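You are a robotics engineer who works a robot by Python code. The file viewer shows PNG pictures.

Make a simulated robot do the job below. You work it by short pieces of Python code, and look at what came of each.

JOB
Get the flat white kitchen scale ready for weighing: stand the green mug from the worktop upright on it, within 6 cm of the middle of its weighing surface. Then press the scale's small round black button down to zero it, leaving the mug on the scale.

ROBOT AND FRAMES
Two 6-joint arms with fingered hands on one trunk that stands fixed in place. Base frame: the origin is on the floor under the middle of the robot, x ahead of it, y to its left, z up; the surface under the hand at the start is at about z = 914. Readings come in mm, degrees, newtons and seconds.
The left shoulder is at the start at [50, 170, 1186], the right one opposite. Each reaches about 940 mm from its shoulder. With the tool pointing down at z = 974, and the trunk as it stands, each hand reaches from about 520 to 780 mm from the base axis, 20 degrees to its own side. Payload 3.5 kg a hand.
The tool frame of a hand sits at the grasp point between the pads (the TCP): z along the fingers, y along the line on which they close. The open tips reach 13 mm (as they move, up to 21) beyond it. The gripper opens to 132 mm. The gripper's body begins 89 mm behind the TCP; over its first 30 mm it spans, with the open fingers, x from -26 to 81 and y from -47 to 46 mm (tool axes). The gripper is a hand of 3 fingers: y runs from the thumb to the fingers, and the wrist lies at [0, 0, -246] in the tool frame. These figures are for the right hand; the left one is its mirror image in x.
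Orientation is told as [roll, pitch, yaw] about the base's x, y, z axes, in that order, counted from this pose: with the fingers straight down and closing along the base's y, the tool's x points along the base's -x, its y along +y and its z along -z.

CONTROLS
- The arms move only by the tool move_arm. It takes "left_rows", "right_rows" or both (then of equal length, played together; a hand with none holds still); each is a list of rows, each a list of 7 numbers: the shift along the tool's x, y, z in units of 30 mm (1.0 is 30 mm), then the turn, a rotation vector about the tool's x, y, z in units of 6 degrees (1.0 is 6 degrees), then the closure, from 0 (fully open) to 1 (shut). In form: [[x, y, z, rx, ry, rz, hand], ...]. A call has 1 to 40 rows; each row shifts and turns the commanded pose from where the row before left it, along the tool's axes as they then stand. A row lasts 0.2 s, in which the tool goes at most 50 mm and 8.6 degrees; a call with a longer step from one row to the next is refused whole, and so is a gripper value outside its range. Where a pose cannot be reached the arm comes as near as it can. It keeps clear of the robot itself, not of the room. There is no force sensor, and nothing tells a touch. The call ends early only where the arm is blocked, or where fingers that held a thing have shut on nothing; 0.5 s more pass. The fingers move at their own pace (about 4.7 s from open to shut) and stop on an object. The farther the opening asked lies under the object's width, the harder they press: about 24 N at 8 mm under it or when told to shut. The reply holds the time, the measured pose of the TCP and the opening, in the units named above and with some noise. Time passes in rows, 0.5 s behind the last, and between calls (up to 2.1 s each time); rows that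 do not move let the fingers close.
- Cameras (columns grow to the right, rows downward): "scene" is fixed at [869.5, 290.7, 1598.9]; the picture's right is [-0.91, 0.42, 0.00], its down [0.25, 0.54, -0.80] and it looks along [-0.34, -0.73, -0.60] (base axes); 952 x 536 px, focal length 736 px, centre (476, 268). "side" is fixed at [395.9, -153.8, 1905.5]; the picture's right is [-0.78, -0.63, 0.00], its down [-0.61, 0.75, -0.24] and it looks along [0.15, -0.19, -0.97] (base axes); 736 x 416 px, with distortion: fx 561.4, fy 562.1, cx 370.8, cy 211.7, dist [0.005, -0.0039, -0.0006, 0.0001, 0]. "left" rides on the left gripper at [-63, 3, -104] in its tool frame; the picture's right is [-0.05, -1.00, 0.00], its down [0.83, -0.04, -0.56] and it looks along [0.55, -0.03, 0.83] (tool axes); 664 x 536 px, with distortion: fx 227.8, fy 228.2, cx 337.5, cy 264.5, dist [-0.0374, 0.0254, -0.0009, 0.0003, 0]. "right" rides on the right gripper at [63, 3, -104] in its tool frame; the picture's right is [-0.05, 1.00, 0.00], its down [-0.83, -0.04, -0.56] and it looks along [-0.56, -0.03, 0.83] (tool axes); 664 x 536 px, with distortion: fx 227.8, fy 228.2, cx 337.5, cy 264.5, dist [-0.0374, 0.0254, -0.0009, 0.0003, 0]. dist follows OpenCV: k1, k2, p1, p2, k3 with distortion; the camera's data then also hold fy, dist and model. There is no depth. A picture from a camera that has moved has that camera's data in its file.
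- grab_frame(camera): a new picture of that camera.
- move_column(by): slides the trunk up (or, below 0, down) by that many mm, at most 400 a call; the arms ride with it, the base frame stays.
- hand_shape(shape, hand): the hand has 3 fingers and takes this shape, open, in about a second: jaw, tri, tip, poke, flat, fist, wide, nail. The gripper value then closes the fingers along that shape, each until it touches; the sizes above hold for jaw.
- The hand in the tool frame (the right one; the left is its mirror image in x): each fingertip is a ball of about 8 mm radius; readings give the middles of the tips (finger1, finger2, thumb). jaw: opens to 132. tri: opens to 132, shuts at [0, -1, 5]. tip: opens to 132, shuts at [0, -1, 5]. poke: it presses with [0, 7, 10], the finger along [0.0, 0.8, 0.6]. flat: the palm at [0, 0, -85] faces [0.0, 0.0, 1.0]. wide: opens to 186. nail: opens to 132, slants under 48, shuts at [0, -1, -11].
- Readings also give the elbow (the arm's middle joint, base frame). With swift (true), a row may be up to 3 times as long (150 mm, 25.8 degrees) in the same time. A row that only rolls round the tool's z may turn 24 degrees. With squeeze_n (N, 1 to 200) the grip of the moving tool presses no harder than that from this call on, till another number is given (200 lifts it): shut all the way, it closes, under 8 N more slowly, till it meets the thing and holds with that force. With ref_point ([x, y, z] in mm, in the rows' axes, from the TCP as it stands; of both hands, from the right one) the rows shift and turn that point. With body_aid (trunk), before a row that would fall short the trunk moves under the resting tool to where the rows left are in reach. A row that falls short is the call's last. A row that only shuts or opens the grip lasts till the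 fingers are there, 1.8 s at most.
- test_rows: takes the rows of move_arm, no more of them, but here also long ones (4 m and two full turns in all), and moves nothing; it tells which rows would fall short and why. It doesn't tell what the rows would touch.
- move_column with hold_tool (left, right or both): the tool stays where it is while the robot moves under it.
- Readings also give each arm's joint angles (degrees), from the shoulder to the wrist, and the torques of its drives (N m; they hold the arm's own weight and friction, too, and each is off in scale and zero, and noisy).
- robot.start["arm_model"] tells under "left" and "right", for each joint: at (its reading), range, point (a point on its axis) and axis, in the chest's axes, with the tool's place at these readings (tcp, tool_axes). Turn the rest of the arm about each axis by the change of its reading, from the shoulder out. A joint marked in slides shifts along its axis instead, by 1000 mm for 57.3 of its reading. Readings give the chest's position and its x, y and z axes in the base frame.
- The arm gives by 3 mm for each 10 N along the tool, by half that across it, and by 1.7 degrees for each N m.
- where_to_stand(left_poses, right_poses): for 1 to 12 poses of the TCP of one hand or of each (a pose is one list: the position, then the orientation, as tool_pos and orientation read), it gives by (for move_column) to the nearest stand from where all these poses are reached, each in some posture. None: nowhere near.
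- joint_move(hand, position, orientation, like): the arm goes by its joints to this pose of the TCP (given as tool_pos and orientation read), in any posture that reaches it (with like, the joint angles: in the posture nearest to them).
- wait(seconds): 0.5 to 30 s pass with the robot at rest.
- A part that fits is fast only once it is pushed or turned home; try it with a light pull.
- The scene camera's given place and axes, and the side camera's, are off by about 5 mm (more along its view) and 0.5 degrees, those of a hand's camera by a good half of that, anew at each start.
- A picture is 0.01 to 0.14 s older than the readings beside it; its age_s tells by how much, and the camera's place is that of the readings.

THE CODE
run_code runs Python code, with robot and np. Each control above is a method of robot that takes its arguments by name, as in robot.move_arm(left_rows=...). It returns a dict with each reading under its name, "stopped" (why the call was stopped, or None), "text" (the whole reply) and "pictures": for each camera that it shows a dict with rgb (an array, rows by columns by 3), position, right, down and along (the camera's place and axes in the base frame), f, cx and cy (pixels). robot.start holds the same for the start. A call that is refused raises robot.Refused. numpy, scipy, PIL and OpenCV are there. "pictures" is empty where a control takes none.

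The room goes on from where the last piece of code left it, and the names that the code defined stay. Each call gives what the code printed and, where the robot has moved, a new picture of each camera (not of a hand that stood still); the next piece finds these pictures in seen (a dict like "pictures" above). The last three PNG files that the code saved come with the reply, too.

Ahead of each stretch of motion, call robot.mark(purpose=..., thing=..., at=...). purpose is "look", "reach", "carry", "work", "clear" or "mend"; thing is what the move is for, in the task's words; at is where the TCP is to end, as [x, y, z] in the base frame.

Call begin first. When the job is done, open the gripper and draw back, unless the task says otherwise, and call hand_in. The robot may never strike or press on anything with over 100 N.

Request:
begin()

```text
The code runs in /workdir/runs/start0.
time: 0.0
left_tool_pos: [554.8, -62.3, 1184.7]
left_orientation: [-0.1, 0.0, 0.0]
left_finger_gap: 132.0
left_shape: jaw
left_fingertips: [[-11.9, 73.9, 5.0], [11.6, 73.6, 4.6], [0.5, -74.8, 3.5]]
left_joint angles: [-24.7, 113.9, 0.0, 10.7, 0.0, -113.9, 114.7]
left_joint torques: [-0.24, 13.22, -0.05, 9.98, 0.02, -0.03, 0.06]
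left_elbow: [468.9, -23.3, 1390.1]
right_tool_pos: [410.4, -542.1, 1183.4]
right_orientation: [-0.1, -0.1, 0.0]
right_finger_gap: 132.0
right_shape: jaw
right_fingertips: [[11.8, 73.8, 5.3], [-12.4, 73.5, 4.6], [0.0, -75.1, 3.9]]
right_joint angles: [46.0, 115.4, 0.0, 8.6, 0.0, -115.2, -136.0]
right_joint torques: [-0.04, 11.44, 0.3, 10.6, 0.02, -0.02, 0.0]
right_elbow: [346.8, -475.2, 1388.2]
trunk travel left (down, up): [-671.0, 39.0]
chest position: [0.4, -0.5, 1184.7]
chest axes: [[1.0, 0.0004, -0.0008], [-0.0004, 1.0, 0.0008], [0.0008, -0.0008, 1.0]]
at 0 s; pictures: scene, right, left, side
```

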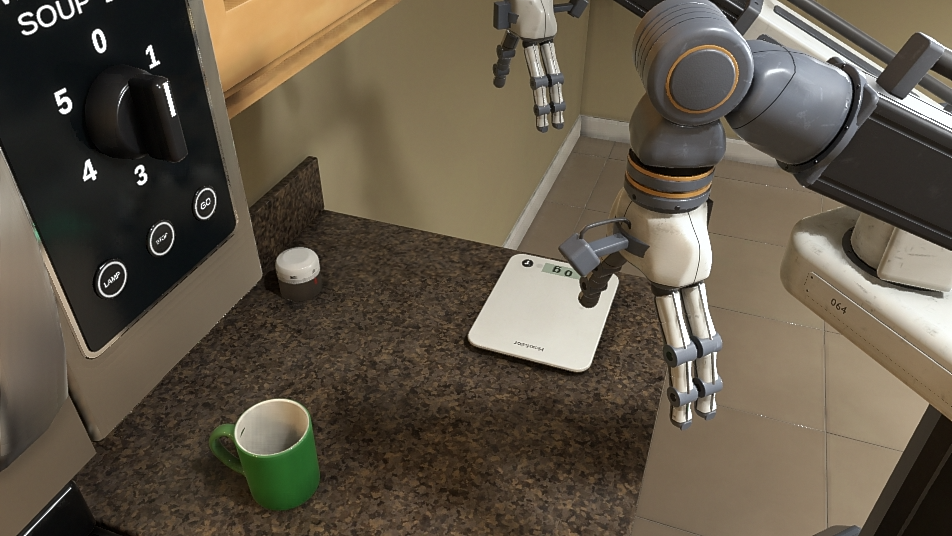

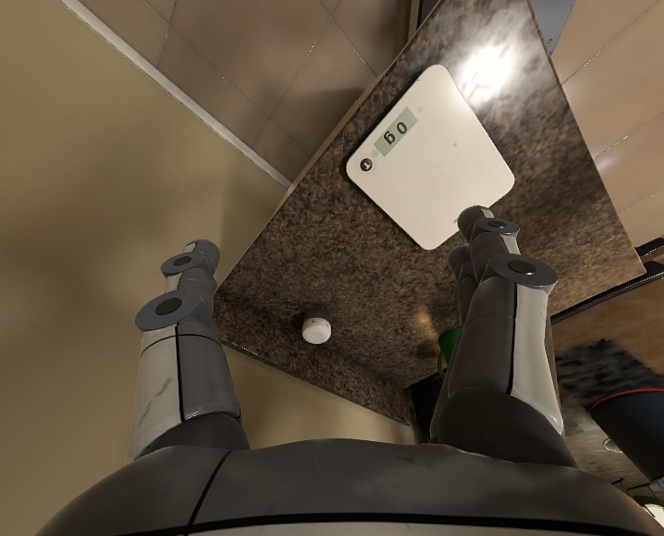

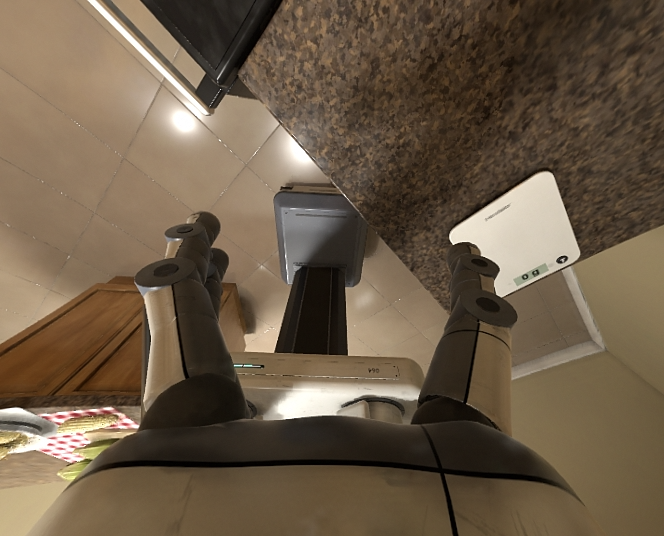

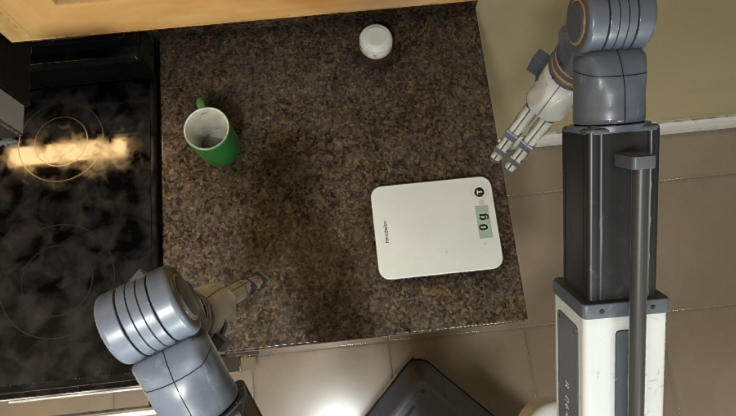

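```python
from PIL import Image
import cv2, json
S=robot.start
print(S.keys())
P=S['pictures']
for k,v in P.items():
    print(k,{a:(b if a!='rgb' else b.shape) for a,b in v.items()})
print(json.dumps(S['arm_model'],default=str))
def crop(pic,box,name,s=5):
    im=Image.fromarray(pic['rgb']).crop(box)
    im=im.resize((im.width*s,im.height*s),Image.BICUBIC); im.save(name)
crop(P['scene'],(190,380,350,530),'a.png',6)
crop(P['side'],(160,80,270,190),'b.png',8)
crop(P['scene'],(450,230,650,390),'c.png',5)
```

```text
dict_keys(['stopped', 'text', 'time', 'left_tool_pos', 'left_orientation', 'left_finger_gap', 'left_shape', 'left_fingertips', 'left_joint angles', 'left_joint torques', 'left_elbow', 'right_tool_pos', 'right_orientation', 'right_finger_gap', 'right_shape', 'right_fingertips', 'right_joint angles', 'right_joint torques', 'right_elbow', 'trunk travel left (down, up)', 'chest position', 'chest axes', 'pictures', 'arm_model'])
scene {'position': array([ 869.5,  290.7, 1598.9]), 'right': array([-0.9072,  0.4208,  0.    ]), 'down': array([ 0.2513,  0.5419, -0.802 ]), 'along': array([-0.3374, -0.7275, -0.5974]), 'f': 736.3, 'cx': 476.0, 'cy': 268.0, 'age_s': 0.109, 'rgb': (536, 952, 3)}
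right {'position': array([ 345.8, -539.4, 1286.8]), 'right': array([ 0.0514,  0.9987, -0.0033]), 'down': array([ 0.8302, -0.0409,  0.556 ]), 'along': array([ 0.5551, -0.0313, -0.8312]), 'f': 227.8, 'cx': 337.5, 'cy': 264.5, 'fy': 228.2, 'dist': array([-0.0374,  0.0254, -0.0009,  0.0003,  0.    ]), 'model': 'radial', 'age_s': 0.094, 'rgb': (536, 664, 3)}
left {'position': array([ 617.1,  -60.1, 1288.6]), 'right': array([ 5.290e-02, -9.986e-01, -7.000e-04]), 'down': array([-0.8304, -0.0443,  0.5554]), 'along': array([-0.5546, -0.0287, -0.8316]), 'f': 227.8, 'cx': 337.5, 'cy': 264.5, 'fy': 228.2, 'dist': array([-0.0374,  0.0254, -0.0009,  0.0003,  0.    ]), 'model': 'radial', 'age_s': 0.099, 'rgb': (536, 664, 3)}
side {'position': array([ 395.9, -153.8, 1905.5]), 'right': array([-0.7767, -0.6299,  0.    ]), 'down': array([-0.6116,  0.7542, -0.2389]), 'along': array([ 0.1505, -0.1856, -0.971 ]), 'f': 561.4, 'cx': 370.8, 'cy': 211.7, 'fy': 562.1, 'dist': array([ 0.005 , -0.0039, -0.0006,  0.0001,  0.    ]), 'model': 'radial', 'age_s': 0.103, 'rgb': (416, 736, 3)}
{"left": {"at": [-24.7, 113.91, 0.01, 10.74, 0.0, -113.9, 114.71], "range": [[-107.0, 107.0], [38.0, 138.0], [0.0, 0.0], [0.0, 16.0], [-164.0, 164.0], [-115.0, 115.0], [-172.0, 172.0]], "point": [[49.2, 170.8, -129.3], [49.1, 170.9, 0.7], [298.2, 56.4, 122.5], [470.4, -22.7, 206.8], [470.4, -22.7, 206.8], [553.4, -60.9, 247.4], [553.5, -61.0, 182.4]], "axis": [[-0.0008, 0.0008, 1.0], [-0.4178, -0.9085, 0.0004], [0.0, 0.0, 0.0], [0.8303, -0.3816, 0.4062], [-0.8303, 0.3816, -0.4062], [-0.4178, -0.9086, 0.0003], [-0.0009, 0.0008, 1.0]], "slides": [false, false, false, true, false, false, false], "tcp": [553.6, -61.1, 1.0], "tool_axes": [[-1.0, -0.0003, -0.0009], [-0.0003, 1.0, -0.0008], [0.0009, -0.0008, -1.0]]}, "right":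 {"at": [45.98, 115.42, 0.0, 8.6, 0.02, -115.17, -135.98], "range": [[-107.0, 107.0], [38.0, 138.0], [0.0, 0.0], [0.0, 16.0], [-164.0, 164.0], [-115.0, 115.0], [-172.0, 172.0]], "point": [[49.2, -169.2, -129.1], [49.1, -169.1, 0.9], [237.3, -363.9, 130.0], [344.0, -474.3, 203.2], [344.0, -474.3, 203.2], [406.7, -539.2, 246.2], [407.0, -539.5, 181.2]], "axis": [[0.0008, -0.0008, -1.0], [-0.7191, -0.6949, 0.0], [0.0, 0.0, 0.0], [0.6273, -0.6492, 0.4302], [0.6273, -0.6492, 0.4302], [-0.719, -0.695, -0.0004], [0.0041, -0.0037, -1.0]], "slides": [false, false, false, true, false, false, false], "tcp": [407.7, -540.1, -0.1], "tool_axes": [[-1.0, -0.0002, -0.0041], [-0.0002, 1.0, -0.0037], [0.0041, -0.0037, -1.0]]}}
at 0 s; pictures: a.png, b.png, c.png
```

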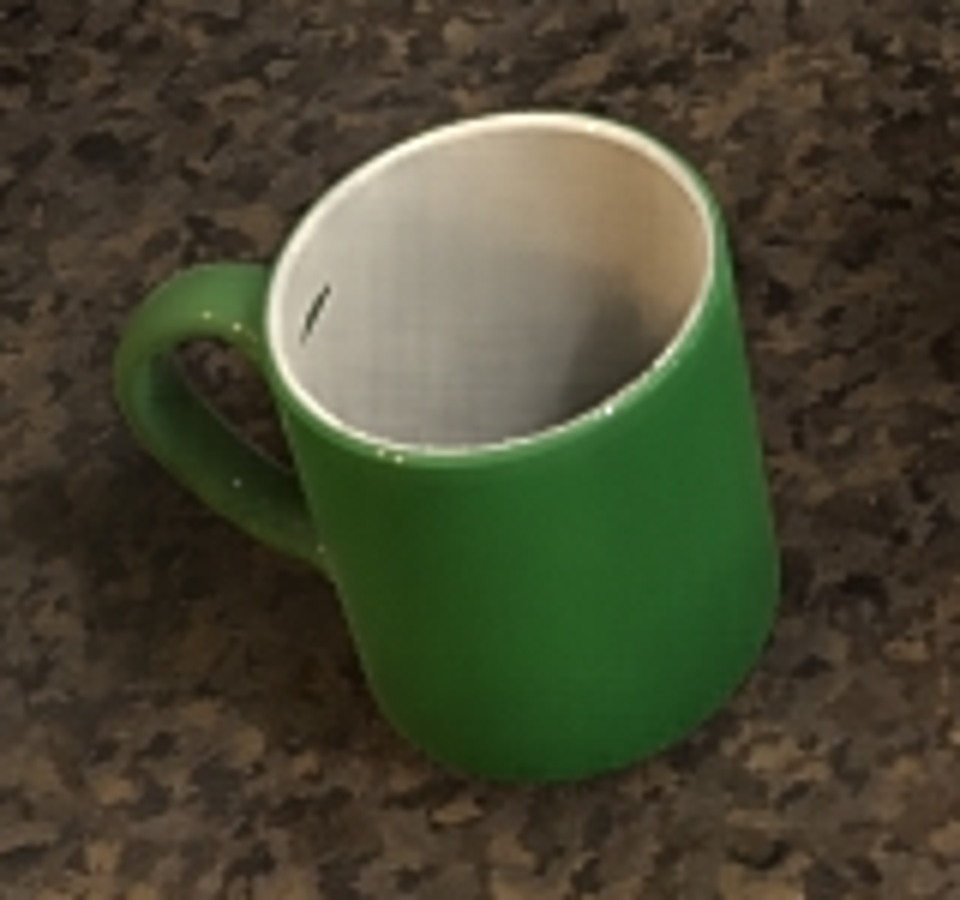

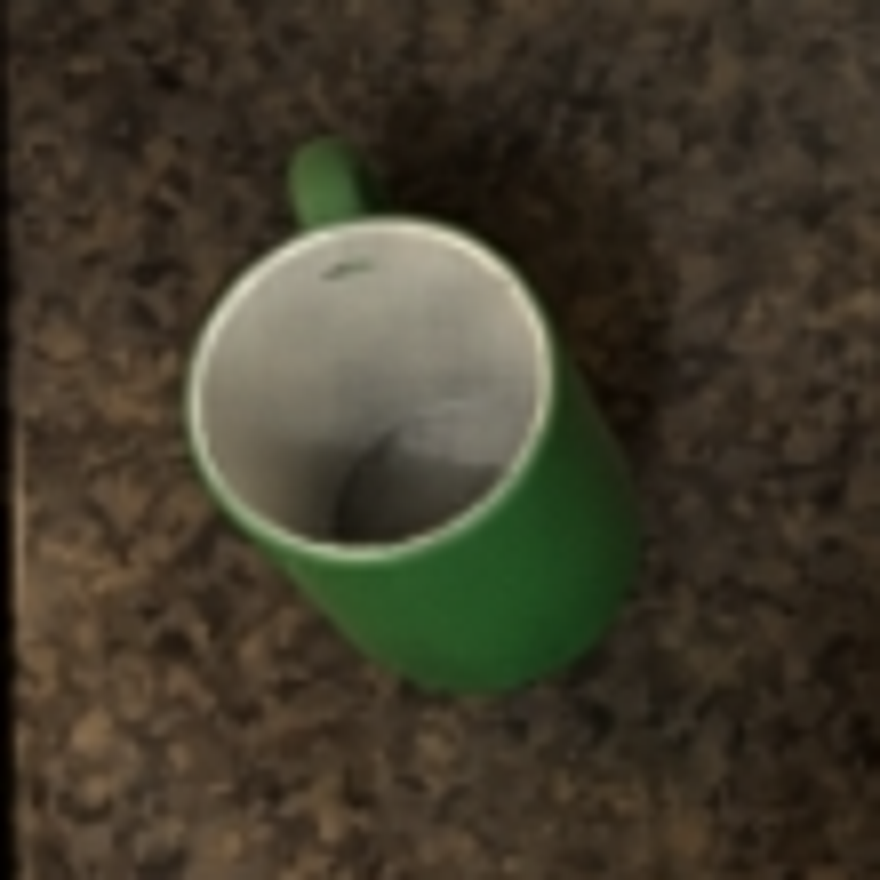

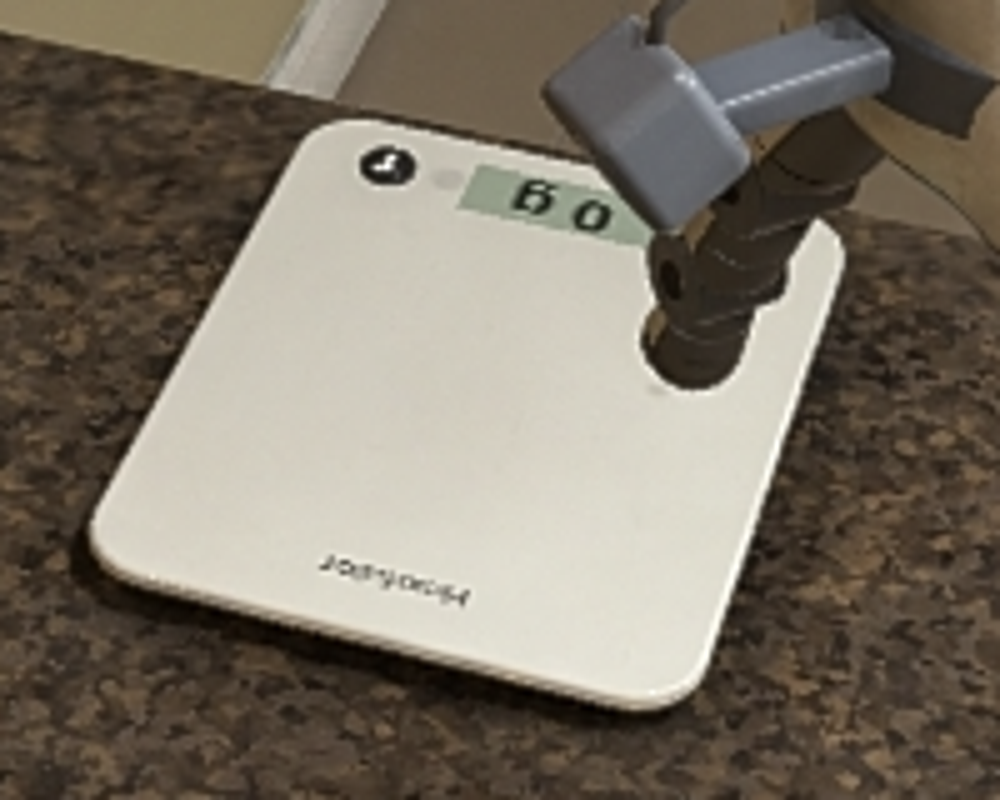

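```python
crop(P['side'],(360,160,520,290),'a.png',7)
crop(P['right'],(335,55,525,260),'b.png',5)
crop(P['left'],(440,160,600,305),'c.png',7)
```

```text
at 0 s; pictures: a.png, b.png, c.png
```

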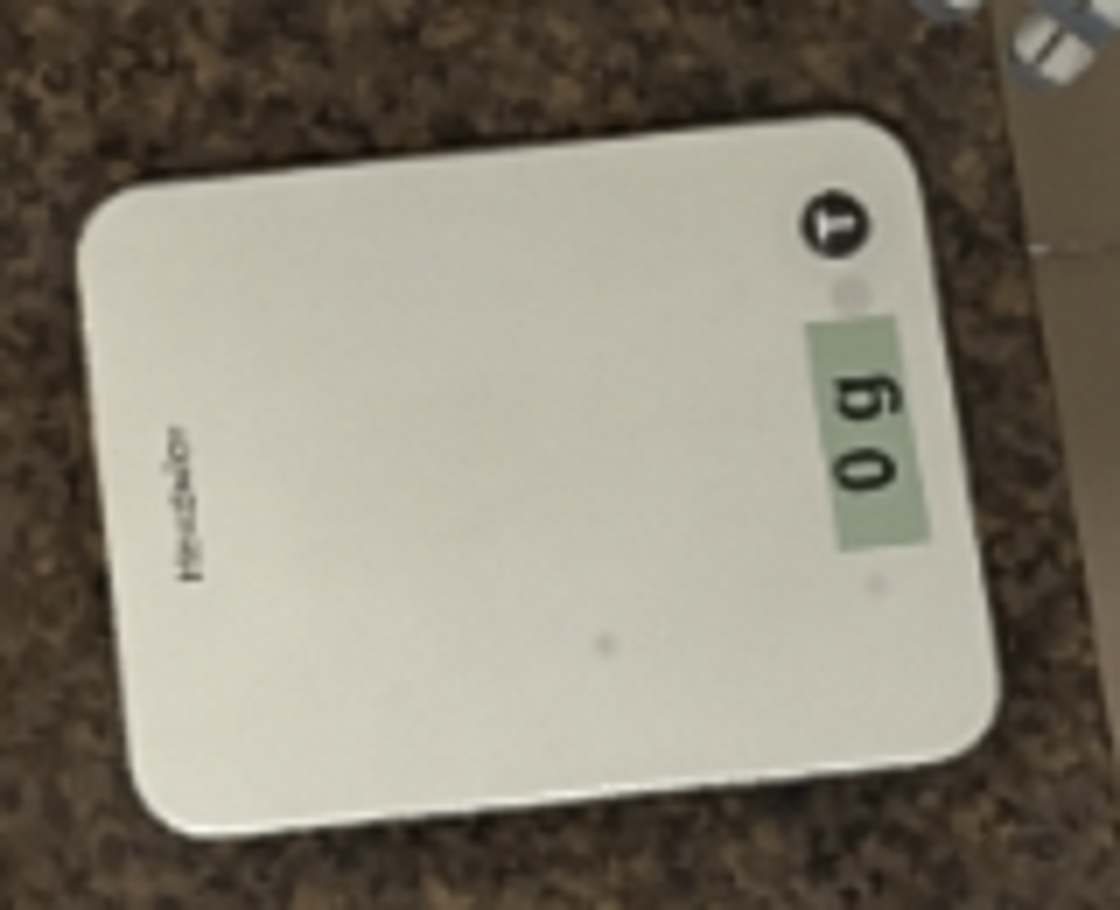

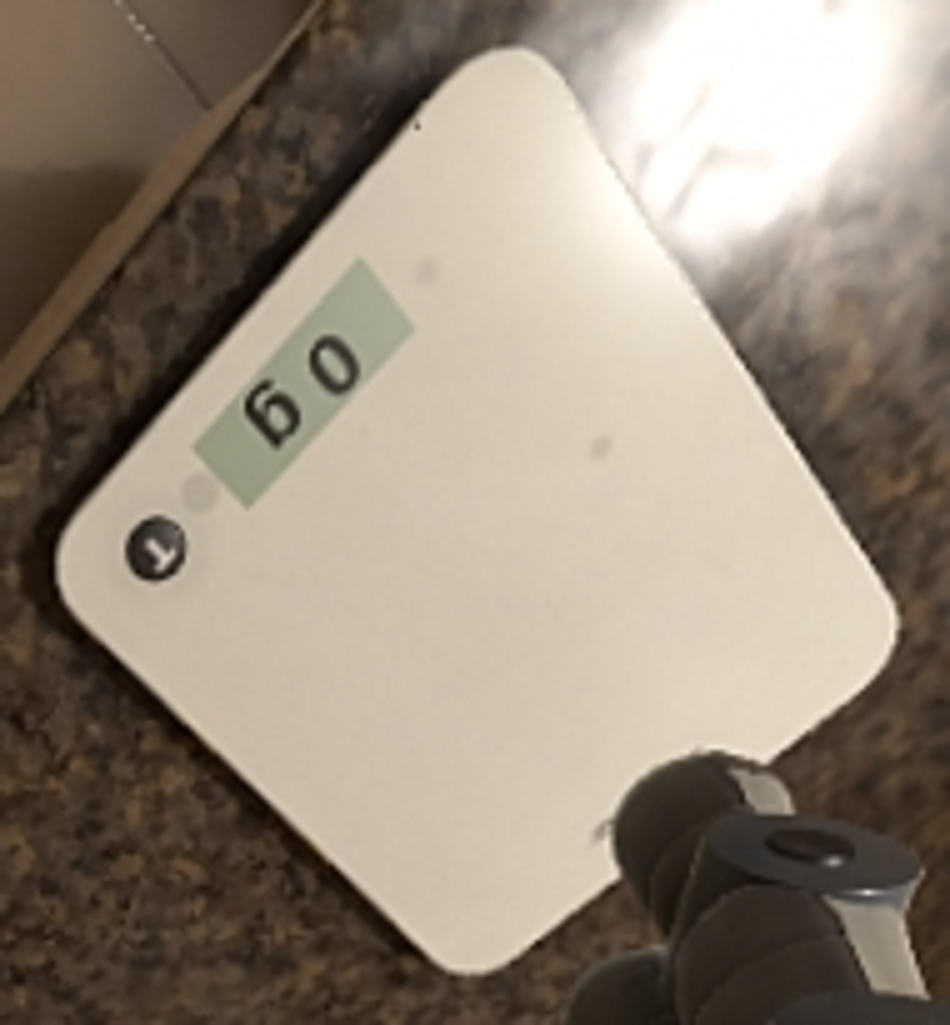

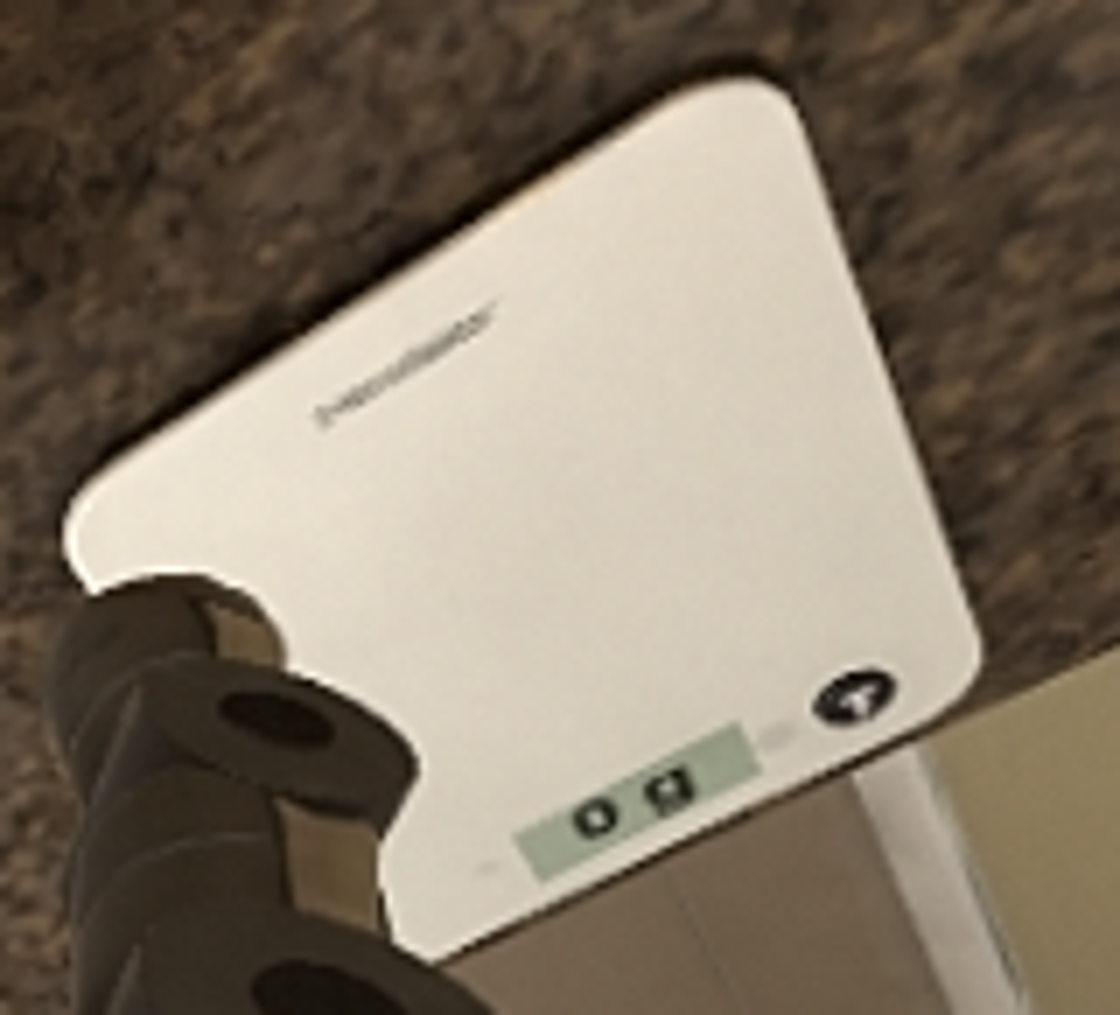

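```python
from scipy.optimize import least_squares
from scipy.spatial.transform import Rotation as Rot
def Kd(p):
    return np.array([[p['f'],0,p['cx']],[0,p.get('fy',p['f']),p['cy']],[0,0,1.]]), np.array(p.get('dist',np.zeros(5)),float)
def ray(p,uv):
    K,d=Kd(p)
    n=cv2.undistortPoints(np.array([[uv]],float),K,d)[0,0]
    r=n[0]*p['right']+n[1]*p['down']+p['along']
    return np.array(p['position'],float), r/np.linalg.norm(r)
def proj(p,X):
    X=np.atleast_2d(np.array(X,float))-p['position']
    c=np.stack([X@p['right'],X@p['down'],X@p['along']],1)
    K,d=Kd(p)
    return cv2.projectPoints(c.reshape(-1,1,3),np.zeros(3),np.zeros(3),K,d)[0][:,0]
def tri(obs):
    A=np.zeros((3,3));b=np.zeros(3);R=[]
    for p,uv in obs:
        o,r=ray(p,uv);M=np.eye(3)-np.outer(r,r);A+=M;b+=M@o;R.append((o,M))
    X=np.linalg.solve(A,b)
    return X.round(1),[round(float(np.linalg.norm(M@(X-o))),1) for o,M in R]
def onz(p,uv,z):
    o,r=ray(p,uv);return o+r*(z-o[2])/r[2]
def cp(o,s,x,y): return (o[0]+x/s-0.5,o[1]+y/s-0.5)
sd=lambda x,y:(P['side'],cp((360,160),7,x,y))
rt=lambda x,y:(P['right'],cp((335,55),5,x,y))
lf=lambda x,y:(P['left'],cp((440,160),7,x,y))
sc=lambda x,y:(P['scene'],cp((450,230),5,x,y))
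btn=[sd(835,224),rt(156,548),lf(855,700),sc(387,165)]
print('button',tri(btn), tri(btn[1:3]))
for n,o in dict(d1=[sd(805,324),rt(247,509),lf(741,722),sc(458,208)],d2=[sd(894,315),rt(192,444),lf(763,772),sc(478,165)],d3=[sd(839,552),rt(415,327),lf(513,834)],d4=[sd(931,543),rt(361,258),lf(538,884)],spot=[sd(604,644),rt(600,448),sc(657,389)]).items():
    print(n,tri(o),tri(o[1:3]))
for z in (925,930,935):
    print(z,[onz(*o,z).round(1) for o in btn])
for o in [sd(72,190),sd(908,107),sd(1008,757),sd(140,845)]:
    print(onz(*o,930).round(1))
# mug rim
rim_sc=[(266,330),(285,250),(350,178),(440,128),(540,112),(630,130),(700,185),(720,250),(690,335),(610,412),(520,450),(440,460),(350,440),(290,390)]
rim_sd=[(188,400),(205,325),(255,260),(320,224),(390,215),(470,233),(530,290),(555,365),(540,445),(490,510),(420,552),(350,562),(280,543),(215,480)]
def fitrim(x):
    res=[]
    for p,pts in ((P['scene'],[cp((190,380),6,*q) for q in rim_sc]),(P['side'],[cp((160,80),8,*q) for q in rim_sd])):
        for uv in pts:
            X=onz(p,uv,x[2]);res.append(np.hypot(*(X[:2]-x[:2]))-x[3])
    return res
r=least_squares(fitrim,[800,-200,1010,40]);print(r.x,np.round(r.fun,1))
```

```text
button (array([ 414. , -498.6,  928.3]), [7.7, 5.2, 4.3, 5.0]) (array([ 409.6, -501.3,  924.8]), [1.6, 1.6])
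d1 (array([ 404.5, -472.3,  927.4]), [7.3, 4.9, 3.5, 4.1]) (array([ 400.6, -475. ,  924.4]), [1.3, 1.3])
d2 (array([ 387.8, -488.9,  926.9]), [7.6, 5.4, 3.3, 4.7]) (array([ 383.4, -491.7,  923.2]), [0.7, 0.7])
d3 (array([ 361.6, -429.1,  923.1]), [6.6, 4.4, 3.3]) (array([ 358. , -432. ,  922.8]), [0.7, 0.7])
d4 (array([ 344.8, -445.4,  923.8]), [6.5, 4.4, 3.7]) (array([ 341.2, -448.3,  923.4]), [1.3, 1.3])
spot (array([ 395.1, -373.9,  926.6]), [7.1, 5.5, 4.3]) (array([ 391.9, -378.5,  927.2]), [2.2, 2.2])
925 [array([ 419.4, -493.9,  925. ]), array([ 411. , -502.1,  925. ]), array([ 408.5, -500.1,  925. ]), array([ 411.4, -509.7,  925. ])]
930 [array([ 419.3, -492.1,  930. ]), array([ 410.1, -502.6,  930. ]), array([ 411.4, -494. ,  930. ]), array([ 414.8, -503.8,  930. ])]
935 [array([ 419.2, -490.4,  935. ]), array([ 409.2, -503.1,  935. ]), array([ 414.2, -488. ,  935. ]), array([ 418.2, -497.9,  935. ])]
[ 577.9 -375.3  930. ]
[ 423.3 -529.5  930. ]
[ 303.8 -408.2  930. ]
[ 458.2 -254.7  930. ]
[ 844.38039775 -262.42489651 1013.709775     38.73439184] [ 0.1  0.4  0.4  0.9  0.2 -0.8 -1.4 -1.4 -1.5 -0.7 -0.2  0.1 -0.1 -0.4
  0.  -0.2 -0.1 -0.2 -0.5  0.1 -0.2  0.2  0.6  0.7  1.5  1.7  1.1 -0.3]
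at 0 s; pictures: none, as the robot has not moved
```

```python
feats=dict(btn=btn,d1=[sd(805,324),rt(247,509),lf(741,722),sc(458,208)],d2=[sd(894,315),rt(192,444),lf(763,772),sc(478,165)],d3=[sd(839,552),rt(415,327),lf(513,834)],d4=[sd(931,543),rt(361,258),lf(538,884)],spot=[sd(604,644),rt(600,448),sc(657,389)],logo=[sd(184,504),lf(405,367),sc(395,581)])
names=['scene','side','left','right']
def adj(p,d):
    q=dict(p);R=Rot.from_rotvec(np.radians(d[3:])).as_matrix()
    q['position']=p['position']+d[:3]
    for k in('right','down','along'):q[k]=R@p[k]
    return q
def nm(p): return [k for k in names if P[k] is p][0]
def ba(x):
    C={k:adj(P[k],x[6*i:6*i+6]) for i,k in enumerate(names)};res=[]
    for i,k in enumerate(names):
        s=1 if i<2 else .55
        res+=list(x[6*i:6*i+3]/(4*s))+list(x[6*i+3:6*i+6]/(.35*s))
    for j,(n,o) in enumerate(feats.items()):
        X=np.array([x[29+2*j],x[30+2*j],x[28]+(2 if n=='btn' else 0)])
        for p,uv in o: res+=list((proj(C[nm(p)],X)[0]-uv)/.5)
    m=x[24:28]
    for p,pts in ((C['scene'],[cp((190,380),6,*q) for q in rim_sc]),(C['side'],[cp((160,80),8,*q) for q in rim_sd])):
        for uv in pts:
            X=onz(p,uv,m[2]);res.append((np.hypot(*(X[:2]-m[:2]))-m[3])/1.)
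    return res
x0=np.r_[np.zeros(24),844,-262,1013,39,925,np.concatenate([tri(o)[0][:2] for o in feats.values()])]
r=least_squares(ba,x0);np.set_printoptions(suppress=True,precision=2)
print(r.cost,r.x[:24].reshape(4,6),r.x[24:29],r.x[29:].reshape(-1,2))
D={k:r.x[6*i:6*i+6] for i,k in enumerate(names)}
C={k:adj(P[k],D[k]) for k in names}
zs=r.x[28]
cs=np.array([onz(C['side'],o[1],zs) for o in [sd(72,190),sd(908,107),sd(1008,757),sd(140,845)]]);print(cs,cs.mean(0))
print('handle',tri([(C['scene'],cp((190,380),6,150,320)),(C['side'],cp((160,80),8,320,160))]))
print('microwave corner',tri([(C['scene'],(262,280)),(C['side'],(22,137))]))
for uv in [(527,319),(476,3),(163,358),(160,32)]: print('counter',onz(C['side'],uv,914))
for z in (1300,1340,1380):print(z,[onz(C['side'],uv,z)[:2] for uv in[(12,42),(400,5)]],[onz(C['scene'],uv,z)[:2] for uv in[(229,119),(400,2)]])

R0=np.diag([-1.,1,-1])
def RR(o): return Rot.from_euler('xyz',o,degrees=True).as_matrix()@R0
def OO(R): return Rot.from_matrix(R@R0).as_euler('xyz',degrees=True)
cmd={h:(np.array(S[h+'_tool_pos'],float),RR(S[h+'_orientation'])) for h in('left','right')}
def torows(start,poses,grip):
    p,R=start;rows=[]
    g=np.broadcast_to(grip,(len(poses),))
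    for (q,Q),gg in zip(poses,g):
        rows.append([*map(float,R.T@(q-p)/30),*map(float,np.degrees(Rot.from_matrix(R.T@Q).as_rotvec())/6),float(gg)]);p,R=q,Q
    return rows
def seg(a,b,n,ease=True):
    rv=Rot.from_matrix(a[1].T@b[1]).as_rotvec();out=[]
    for i in range(1,n+1):
        s=i/n
        if ease:s=0.5*s+0.5*(3*s*s-2*s**3)
        out.append((a[0]+(b[0]-a[0])*s,a[1]@Rot.from_rotvec(rv*s).as_matrix()))
    return out
mug=r.x[24:27].copy()
Rg=RR([0,-63,-29]);G=np.array([mug[0],mug[1],980])-5*Rg[:,2]
pre=(G-100*Rg[:,2],Rg)
Rp=RR([0,-63,-55]);PL=np.array([440,-392,992])-5*Rp[:,2]
ps=seg(cmd['left'],pre,13)+[(G,Rg),(G+[0,0,50],Rg)]+seg((G+[0,0,50],Rg),(PL+[0,0,40],Rp),10)+[(PL,Rp),(PL-70*Rp[:,2],Rp),(PL-70*Rp[:,2]+[0,0,80],Rp)]
print(robot.test_rows(left_rows=torows(cmd['left'],ps,0))['text'])
```

```text
7.425840928219888 [[-1.78  1.54  0.44  0.19  0.01 -0.07]
 [-1.81 -2.38  0.01 -0.27  0.36 -0.15]
 [ 1.13 -0.36  0.58 -0.06 -0.02  0.05]
 [-0.05  0.61 -0.71  0.01  0.01 -0.02]] [ 842.   -271.31  999.51   39.35  924.46] [[ 410.56 -501.15]
 [ 401.02 -475.25]
 [ 384.11 -491.74]
 [ 358.59 -432.35]
 [ 342.02 -448.75]
 [ 390.47 -375.79]
 [ 495.95 -337.08]]
[[ 570.41 -384.09  924.46]
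 [ 414.62 -539.37  924.46]
 [ 294.51 -416.88  924.46]
 [ 450.41 -262.47  924.46]] [ 432.49 -400.7   924.46]
handle (array([ 898.8, -306.5,  978.6]), [1.0, 1.0])
microwave corner (array([ 835.2,  -94.4, 1316.8]), [0.2, 0.2])
counter [ 209.2  -372.36  914.  ]
counter [ 647.15 -817.75  914.  ]
counter [655.24  71.69 914.  ]
counter [1090.84 -372.62  914.  ]
1300 [array([ 946.29, -167.71]), array([ 619.01, -499.32])] [array([ 809.58, -374.67]), array([ 544.44, -637.24])]
1340 [array([ 909.81, -166.95]), array([ 604.15, -476.66])] [array([ 817.35, -285.55]), array([ 587.64, -513.03])]
1380 [array([ 873.34, -166.19]), array([ 589.29, -453.99])] [array([ 825.12, -196.43]), array([ 630.84, -388.83])]
left hand would fall short: row 27, 28 (row 27: joint 3 at its end (1 is at the shoulder); short by 26.0 mm and 0.0 degrees; the last pose is in reach with the trunk moved by -150.0 mm; with body_aid the robot looks for a place from which the rows are in reach)
left fingertips at the last pose, as now bent (base frame): [[468.0, -303.0, 1115.0], [462.0, -294.0, 1093.0], [342.0, -383.0, 1104.0]]
at 0 s; pictures: scene, side
```

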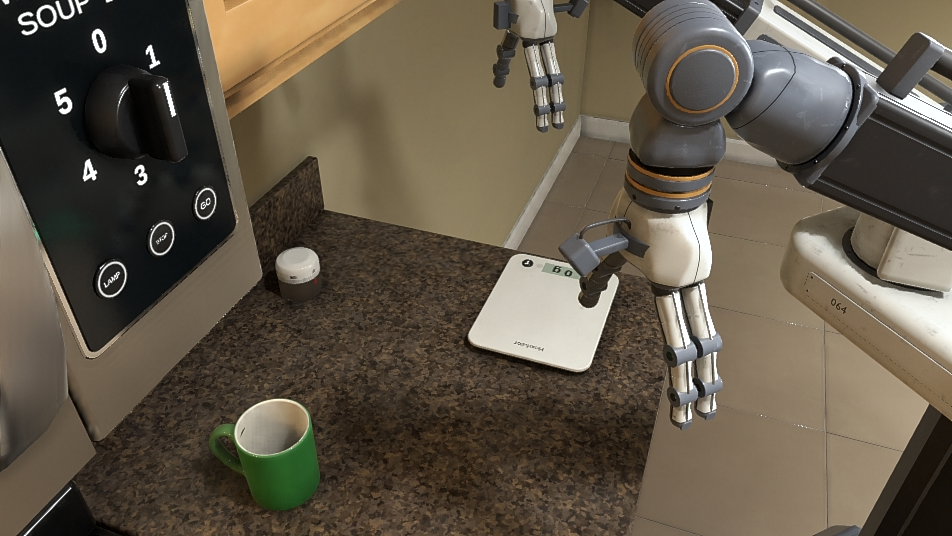

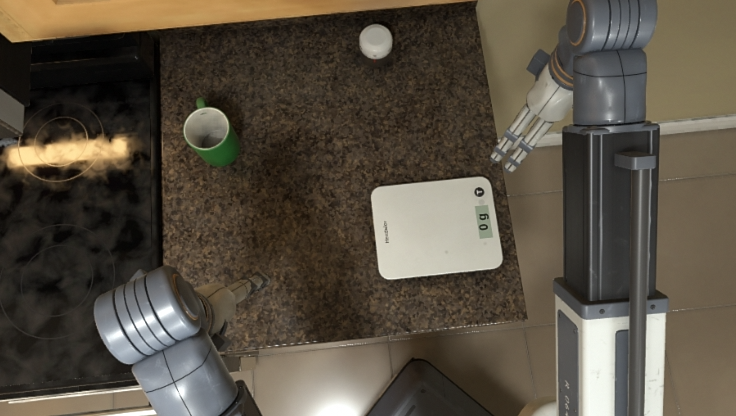

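```python
def show(r,hands=('left','right')):
    print('stopped',r['stopped'],'t',r['time'])
    for h in hands:
        print(h,r[h+'_tool_pos'],r[h+'_orientation'],r[h+'_finger_gap'],r[h+'_fingertips'],r[h+'_joint angles'],r[h+'_joint torques'])
    print('chest',r['chest position'])
def go(h,poses,grip,**kw):
    r=robot.move_arm(**{h+'_rows':torows(cmd[h],poses,grip)},**kw)
    cmd[h]=poses[-1] if r['stopped'] is None else (np.array(r[h+'_tool_pos']),RR(r[h+'_orientation']))
    show(r,(h,));return r
Rg=RR([0,-65,-29]);G=np.array([842,-270,970.])-4*Rg[:,2]
pre=(G-95*Rg[:,2],Rg)
robot.mark(purpose='reach',thing='green mug',at=G.round().tolist())
r1=go('left',seg(cmd['left'],pre,12),0)
```

```text
stopped None t 3.5
left [763.1, -227.3, 1011.3] [0.3, -64.7, -29.1] 132.0 [[-11.9, 73.9, 5.0], [11.6, 73.6, 4.6], [0.5, -74.8, 3.5]] [-29.2, 83.5, 0.0, 10.1, -1.2, -18.6, 91.2] [-0.16, 15.35, -0.07, -3.22, -0.01, 0.85, 0.08]
chest [0.4, -0.6, 1184.7]
at 4 s; pictures: scene, left, side
```

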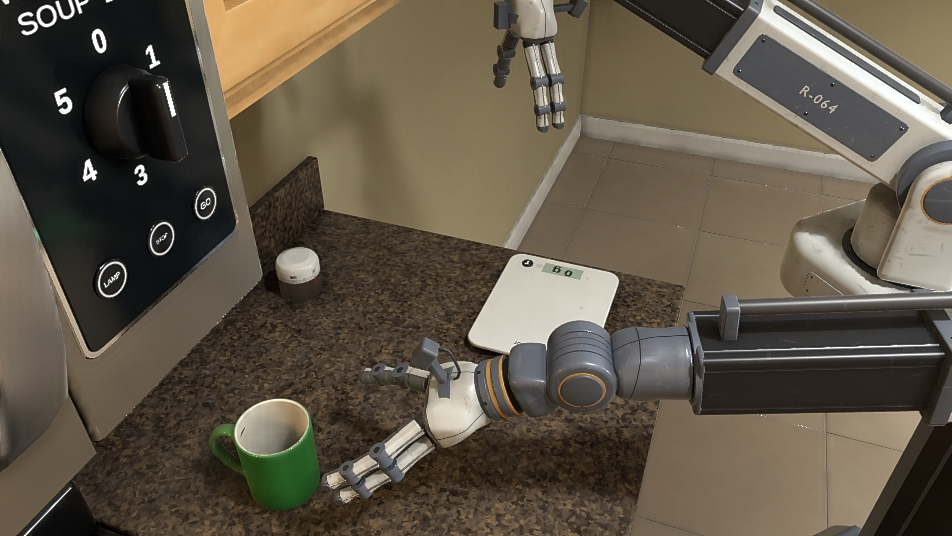

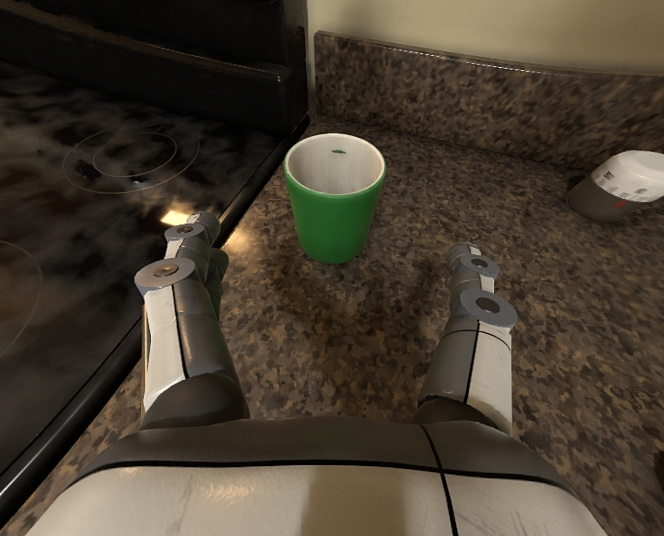

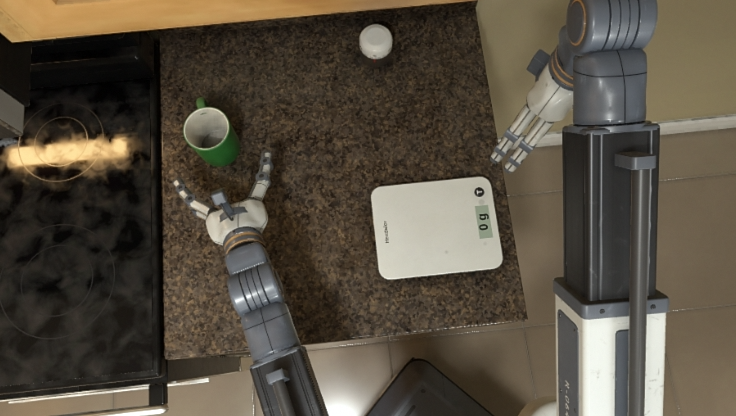

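```python
P1=dict(seen)
crop(P1['left'],(270,120,400,275),'a.png',7)
im=cv2.imread('a.png')
th=np.linspace(0,2*np.pi,48)
for z,rad in((999.5,39.3),(914,37)):
    for u in proj(P1['left'],np.c_[842+rad*np.cos(th),-271+rad*np.sin(th),z+0*th]):
        cv2.circle(im,(int((u[0]+.5-270)*7),int((u[1]+.5-120)*7)),2,(0,0,255),-1)
cv2.imwrite('a.png',im)
```

```text
at 4 s; pictures: a.png
```

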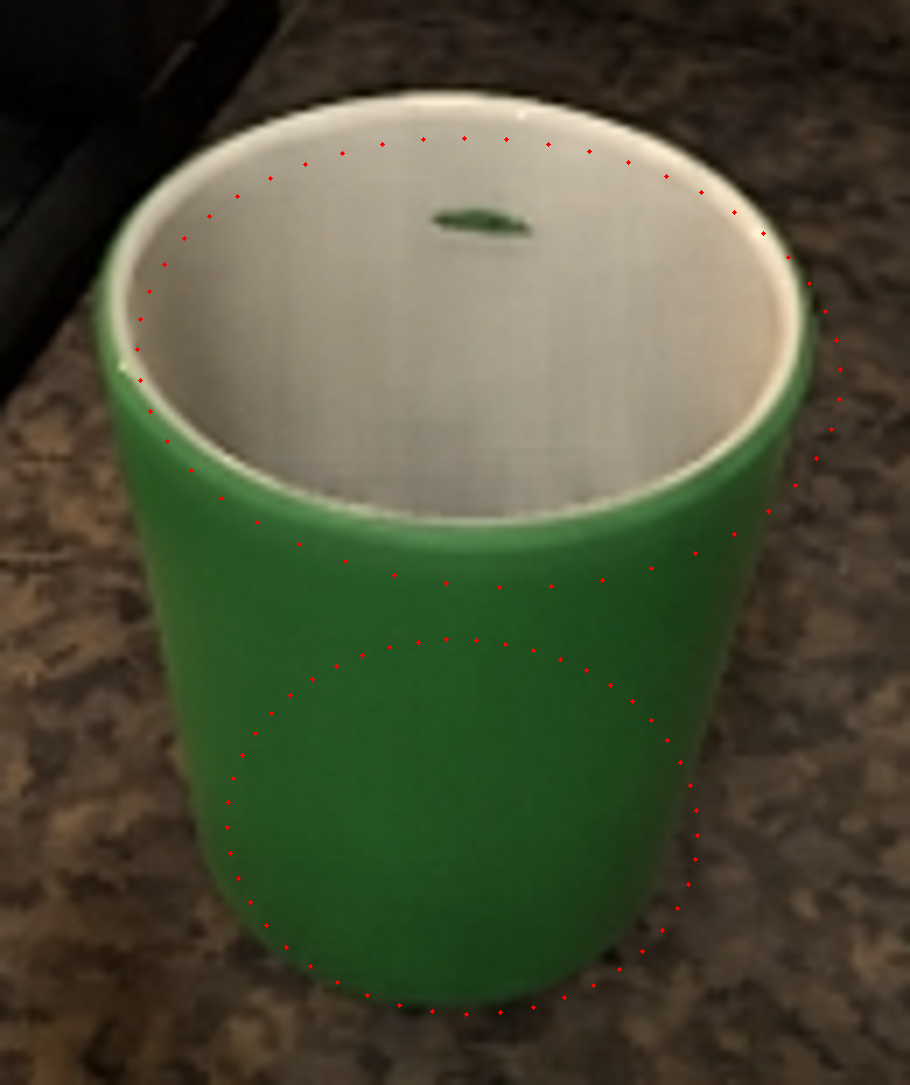

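```python
rim_l=[(108,300),(130,225),(200,150),(310,103),(440,90),(570,108),(690,160),(770,230),(806,320),(775,415),(700,475),(600,515),(480,527),(360,515),(250,480),(160,415)]
def ba2(x):
    res=ba(x);m=x[24:28];p=adj(P1['left'],np.zeros(6))
    for q in rim_l:
        X=onz(p,cp((270,120),7,*q),m[2]);res.append((np.hypot(*(X[:2]-m[:2]))-m[3])/.7)
    return res
r2=least_squares(ba2,r.x);print(r2.cost,r2.x[:24].reshape(4,6),r2.x[24:29],r2.x[29:31],np.round(r2.fun[-16:],1))
D={k:r2.x[6*i:6*i+6] for i,k in enumerate(names)}
C={k:adj(P[k],D[k]) for k in names}
mug=r2.x[24:27]
def overlay(pic,cam,box,s,name,circles):
    crop(pic,box,name,s);im=cv2.imread(name)
    for x,y,z,rad in circles:
        for u in proj(cam,np.c_[x+rad*np.cos(th),y+rad*np.sin(th),z+0*th]):
            cv2.circle(im,(int((u[0]+.5-box[0])*s),int((u[1]+.5-box[1])*s)),2,(0,0,255),-1)
    cv2.imwrite(name,im)
cc=[(*mug,r2.x[27]),(*mug[:2],914,37)]
overlay(P1['left'],P1['left'],(270,120,400,275),6,'a.png',cc)
overlay(P1['scene'],C['scene'],(190,380,350,530),5,'b.png',cc)
```

```text
16.125773154207558 [[ 2.4   2.68  2.88  0.18 -0.19 -0.12]
 [-0.39 -1.55  3.87 -0.24  0.16 -0.09]
 [ 4.13 -0.36  0.29 -0.07 -0.16  0.16]
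 [ 3.66  0.68 -0.29  0.02 -0.17 -0.05]] [ 847.87 -269.71 1002.69   39.21  924.43] [ 415.6  -500.98] [-0.7 -0.8  0.3  0.9  0.4 -0.2 -1.1 -0.9 -0.3  0.1 -0.1  0.2 -0.3 -0.4
 -0.1 -0.5]
at 4 s; pictures: a.png, b.png
```

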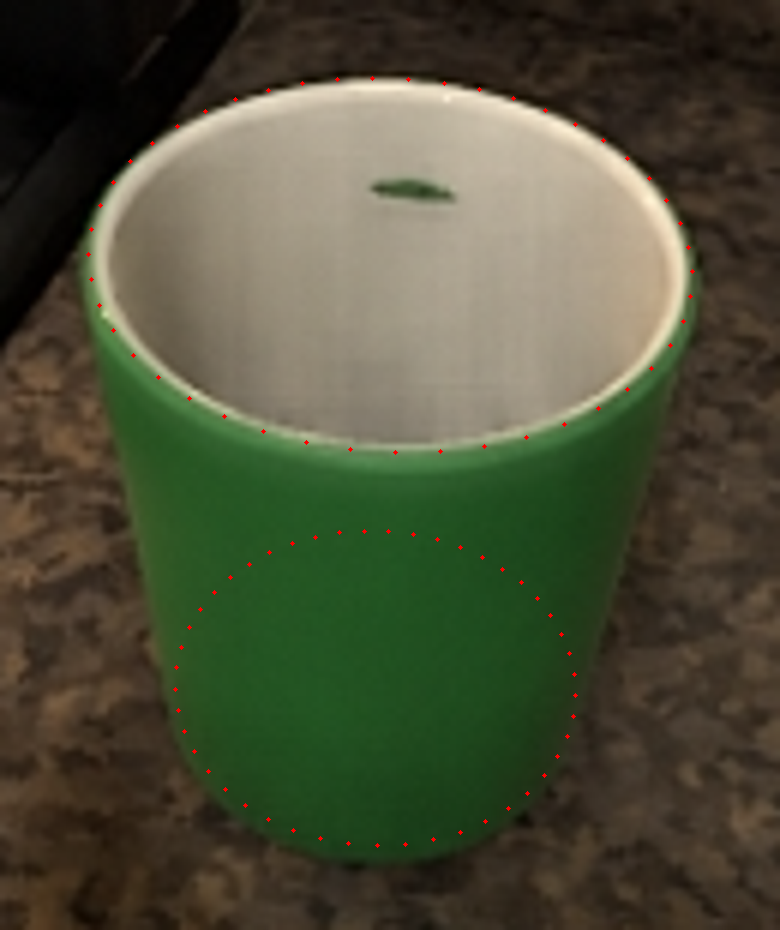

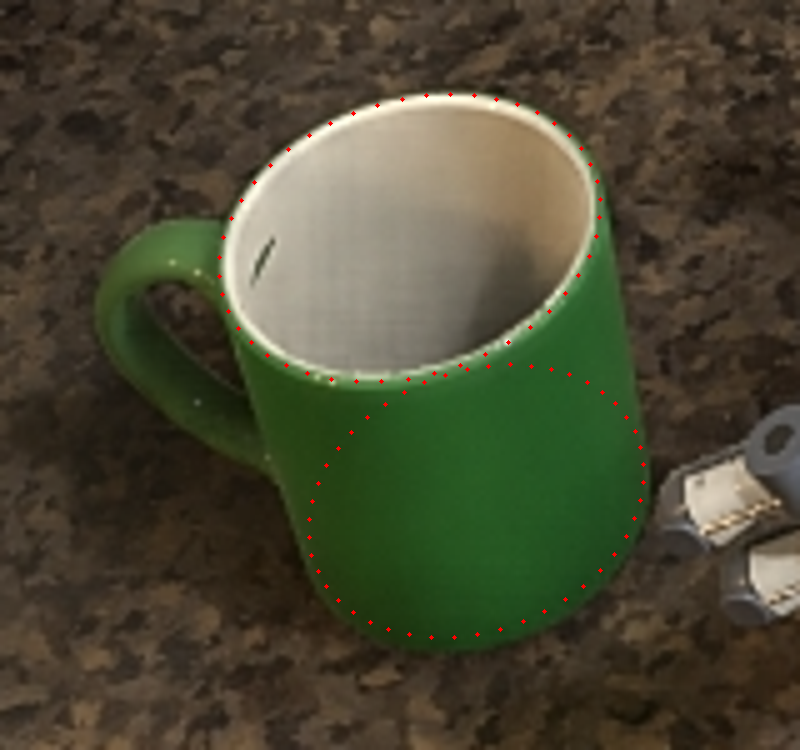

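```python
A=np.array([847,-269,968.]);G=A-8*Rg[:,2]
robot.mark(purpose='reach',thing='green mug',at=G.round().tolist())
ps=seg(cmd['left'],(G,Rg),6)+[(G,Rg)]*2
r3=go('left',ps,[0.03,0.06,0.1,0.13,0.17,0.2,1,1],squeeze_n=24)
```

```text
stopped None t 7.2
left [838.7, -263.4, 970.6] [0.3, -64.8, -29.0] 69.8 [[-12.3, 42.0, 5.7], [11.7, 42.1, 4.9], [-0.3, -45.9, 3.8]] [-28.7, 80.9, 0.0, 15.2, 0.1, -16.1, 89.8] [-0.72, 17.97, -0.05, -4.2, 0.13, 1.14, 0.02]
chest [0.7, -0.6, 1184.7]
at 7 s; pictures: scene, left, side
```

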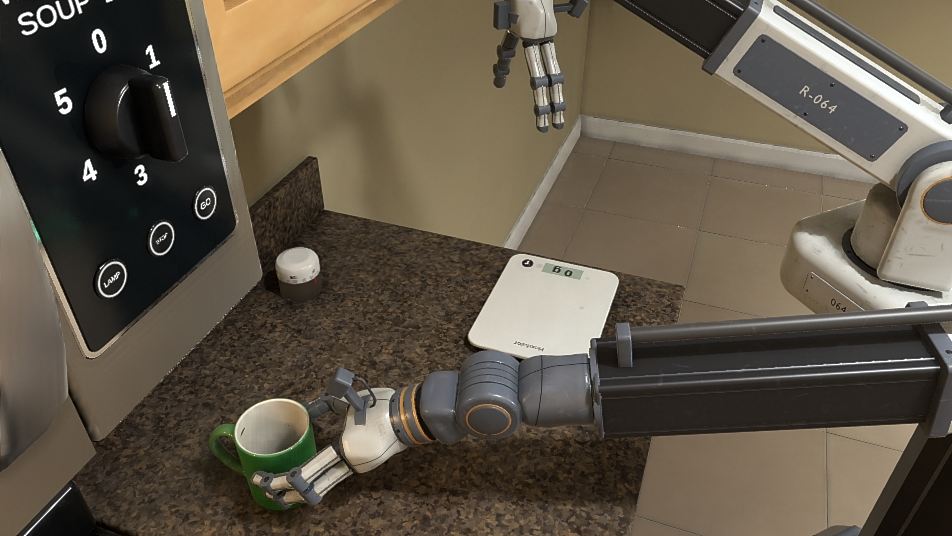

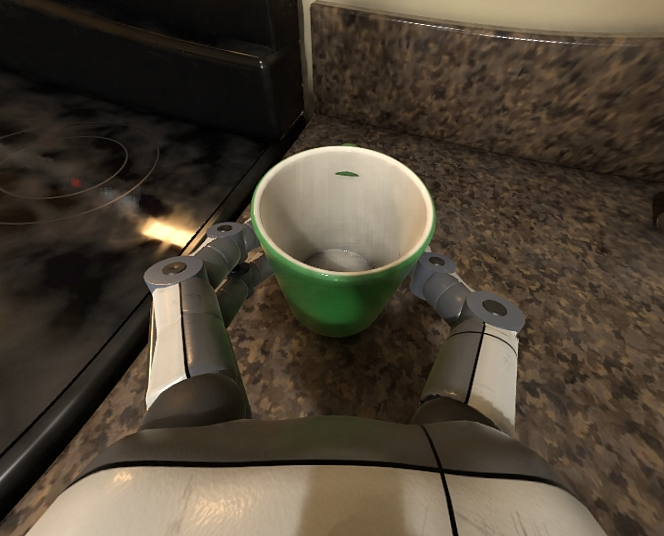

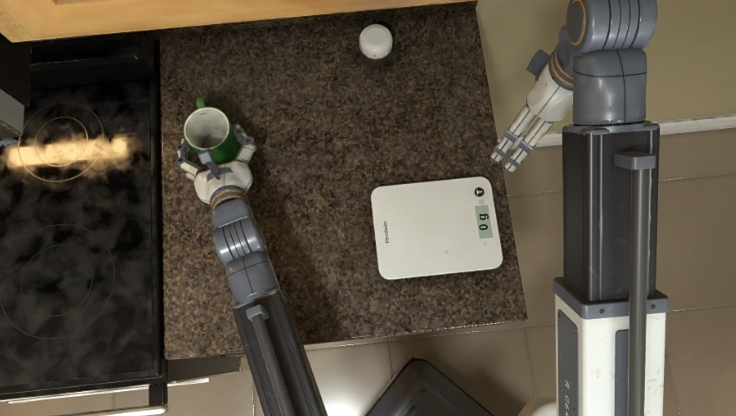

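```python
P2=dict(seen)
def rimpts(pic,seed):
    im=pic['rgb'].astype(int)
    hsv=cv2.cvtColor(pic['rgb'],cv2.COLOR_RGB2HSV)
    out=[]
    from scipy.ndimage import map_coordinates
    for a in np.linspace(0,2*np.pi,40,endpoint=False):
        t=np.arange(0.8,1.25,0.004)
        u=seed[0]+seed[2]*t*np.cos(a);v=seed[1]+seed[3]*t*np.sin(a)
        Rr=map_coordinates(im[...,0].astype(float),[v,u],order=1)
        g=Rr[4:]-Rr[:-4];i=np.argmin(g)+2;out.append((u[i],v[i]))
    return np.array(out)
rp=rimpts(P2['left'],(345,210,90,65))
def f(x):
    res=[]
    for p,pts in((P2['left'],rp),(P1['left'],[cp((270,120),7,*q) for q in rim_l])):
        for uv in pts:
            X=onz(p,tuple(uv),x[2]);res.append(np.hypot(*(X[:2]-x[:2]))-x[3])
    return res
q=least_squares(f,[847,-269,1003,39],loss='soft_l1');print(q.x,np.abs(q.fun).mean())
for rad in(37,38,39):
    q1=least_squares(lambda x:f([*x,rad])[:40],[847,-269,1003],loss='soft_l1');print(rad,q1.x,np.abs(q1.fun).mean())
overlay(P2['left'],P2['left'],(190,120,500,350),3,'a.png',[tuple(q.x),(*q.x[:2],914,37),(*q.x[:2],968,37)])
crop(P2['side'],(160,80,280,220),'b.png',7)
crop(P2['scene'],(190,360,400,530),'c.png',5)
Rm=RR(r3['left_orientation']);print(np.array(r3['left_tool_pos'])+np.array(r3['left_fingertips'])@Rm.T)
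```

```text
[ 846.76 -269.24 1003.23   38.45] 0.355285621634879
37 [ 844.41 -267.87 1005.56] 0.2924225165306348
38 [ 846.09 -268.92 1003.76] 0.3003387626269717
39 [ 847.76 -269.97 1001.97] 0.3082687867892739
[[ 867.99 -231.58  979.4 ]
 [ 858.47 -226.19  958.02]
 [ 819.77 -305.36  969.15]]
at 7 s; pictures: a.png, b.png, c.png
```

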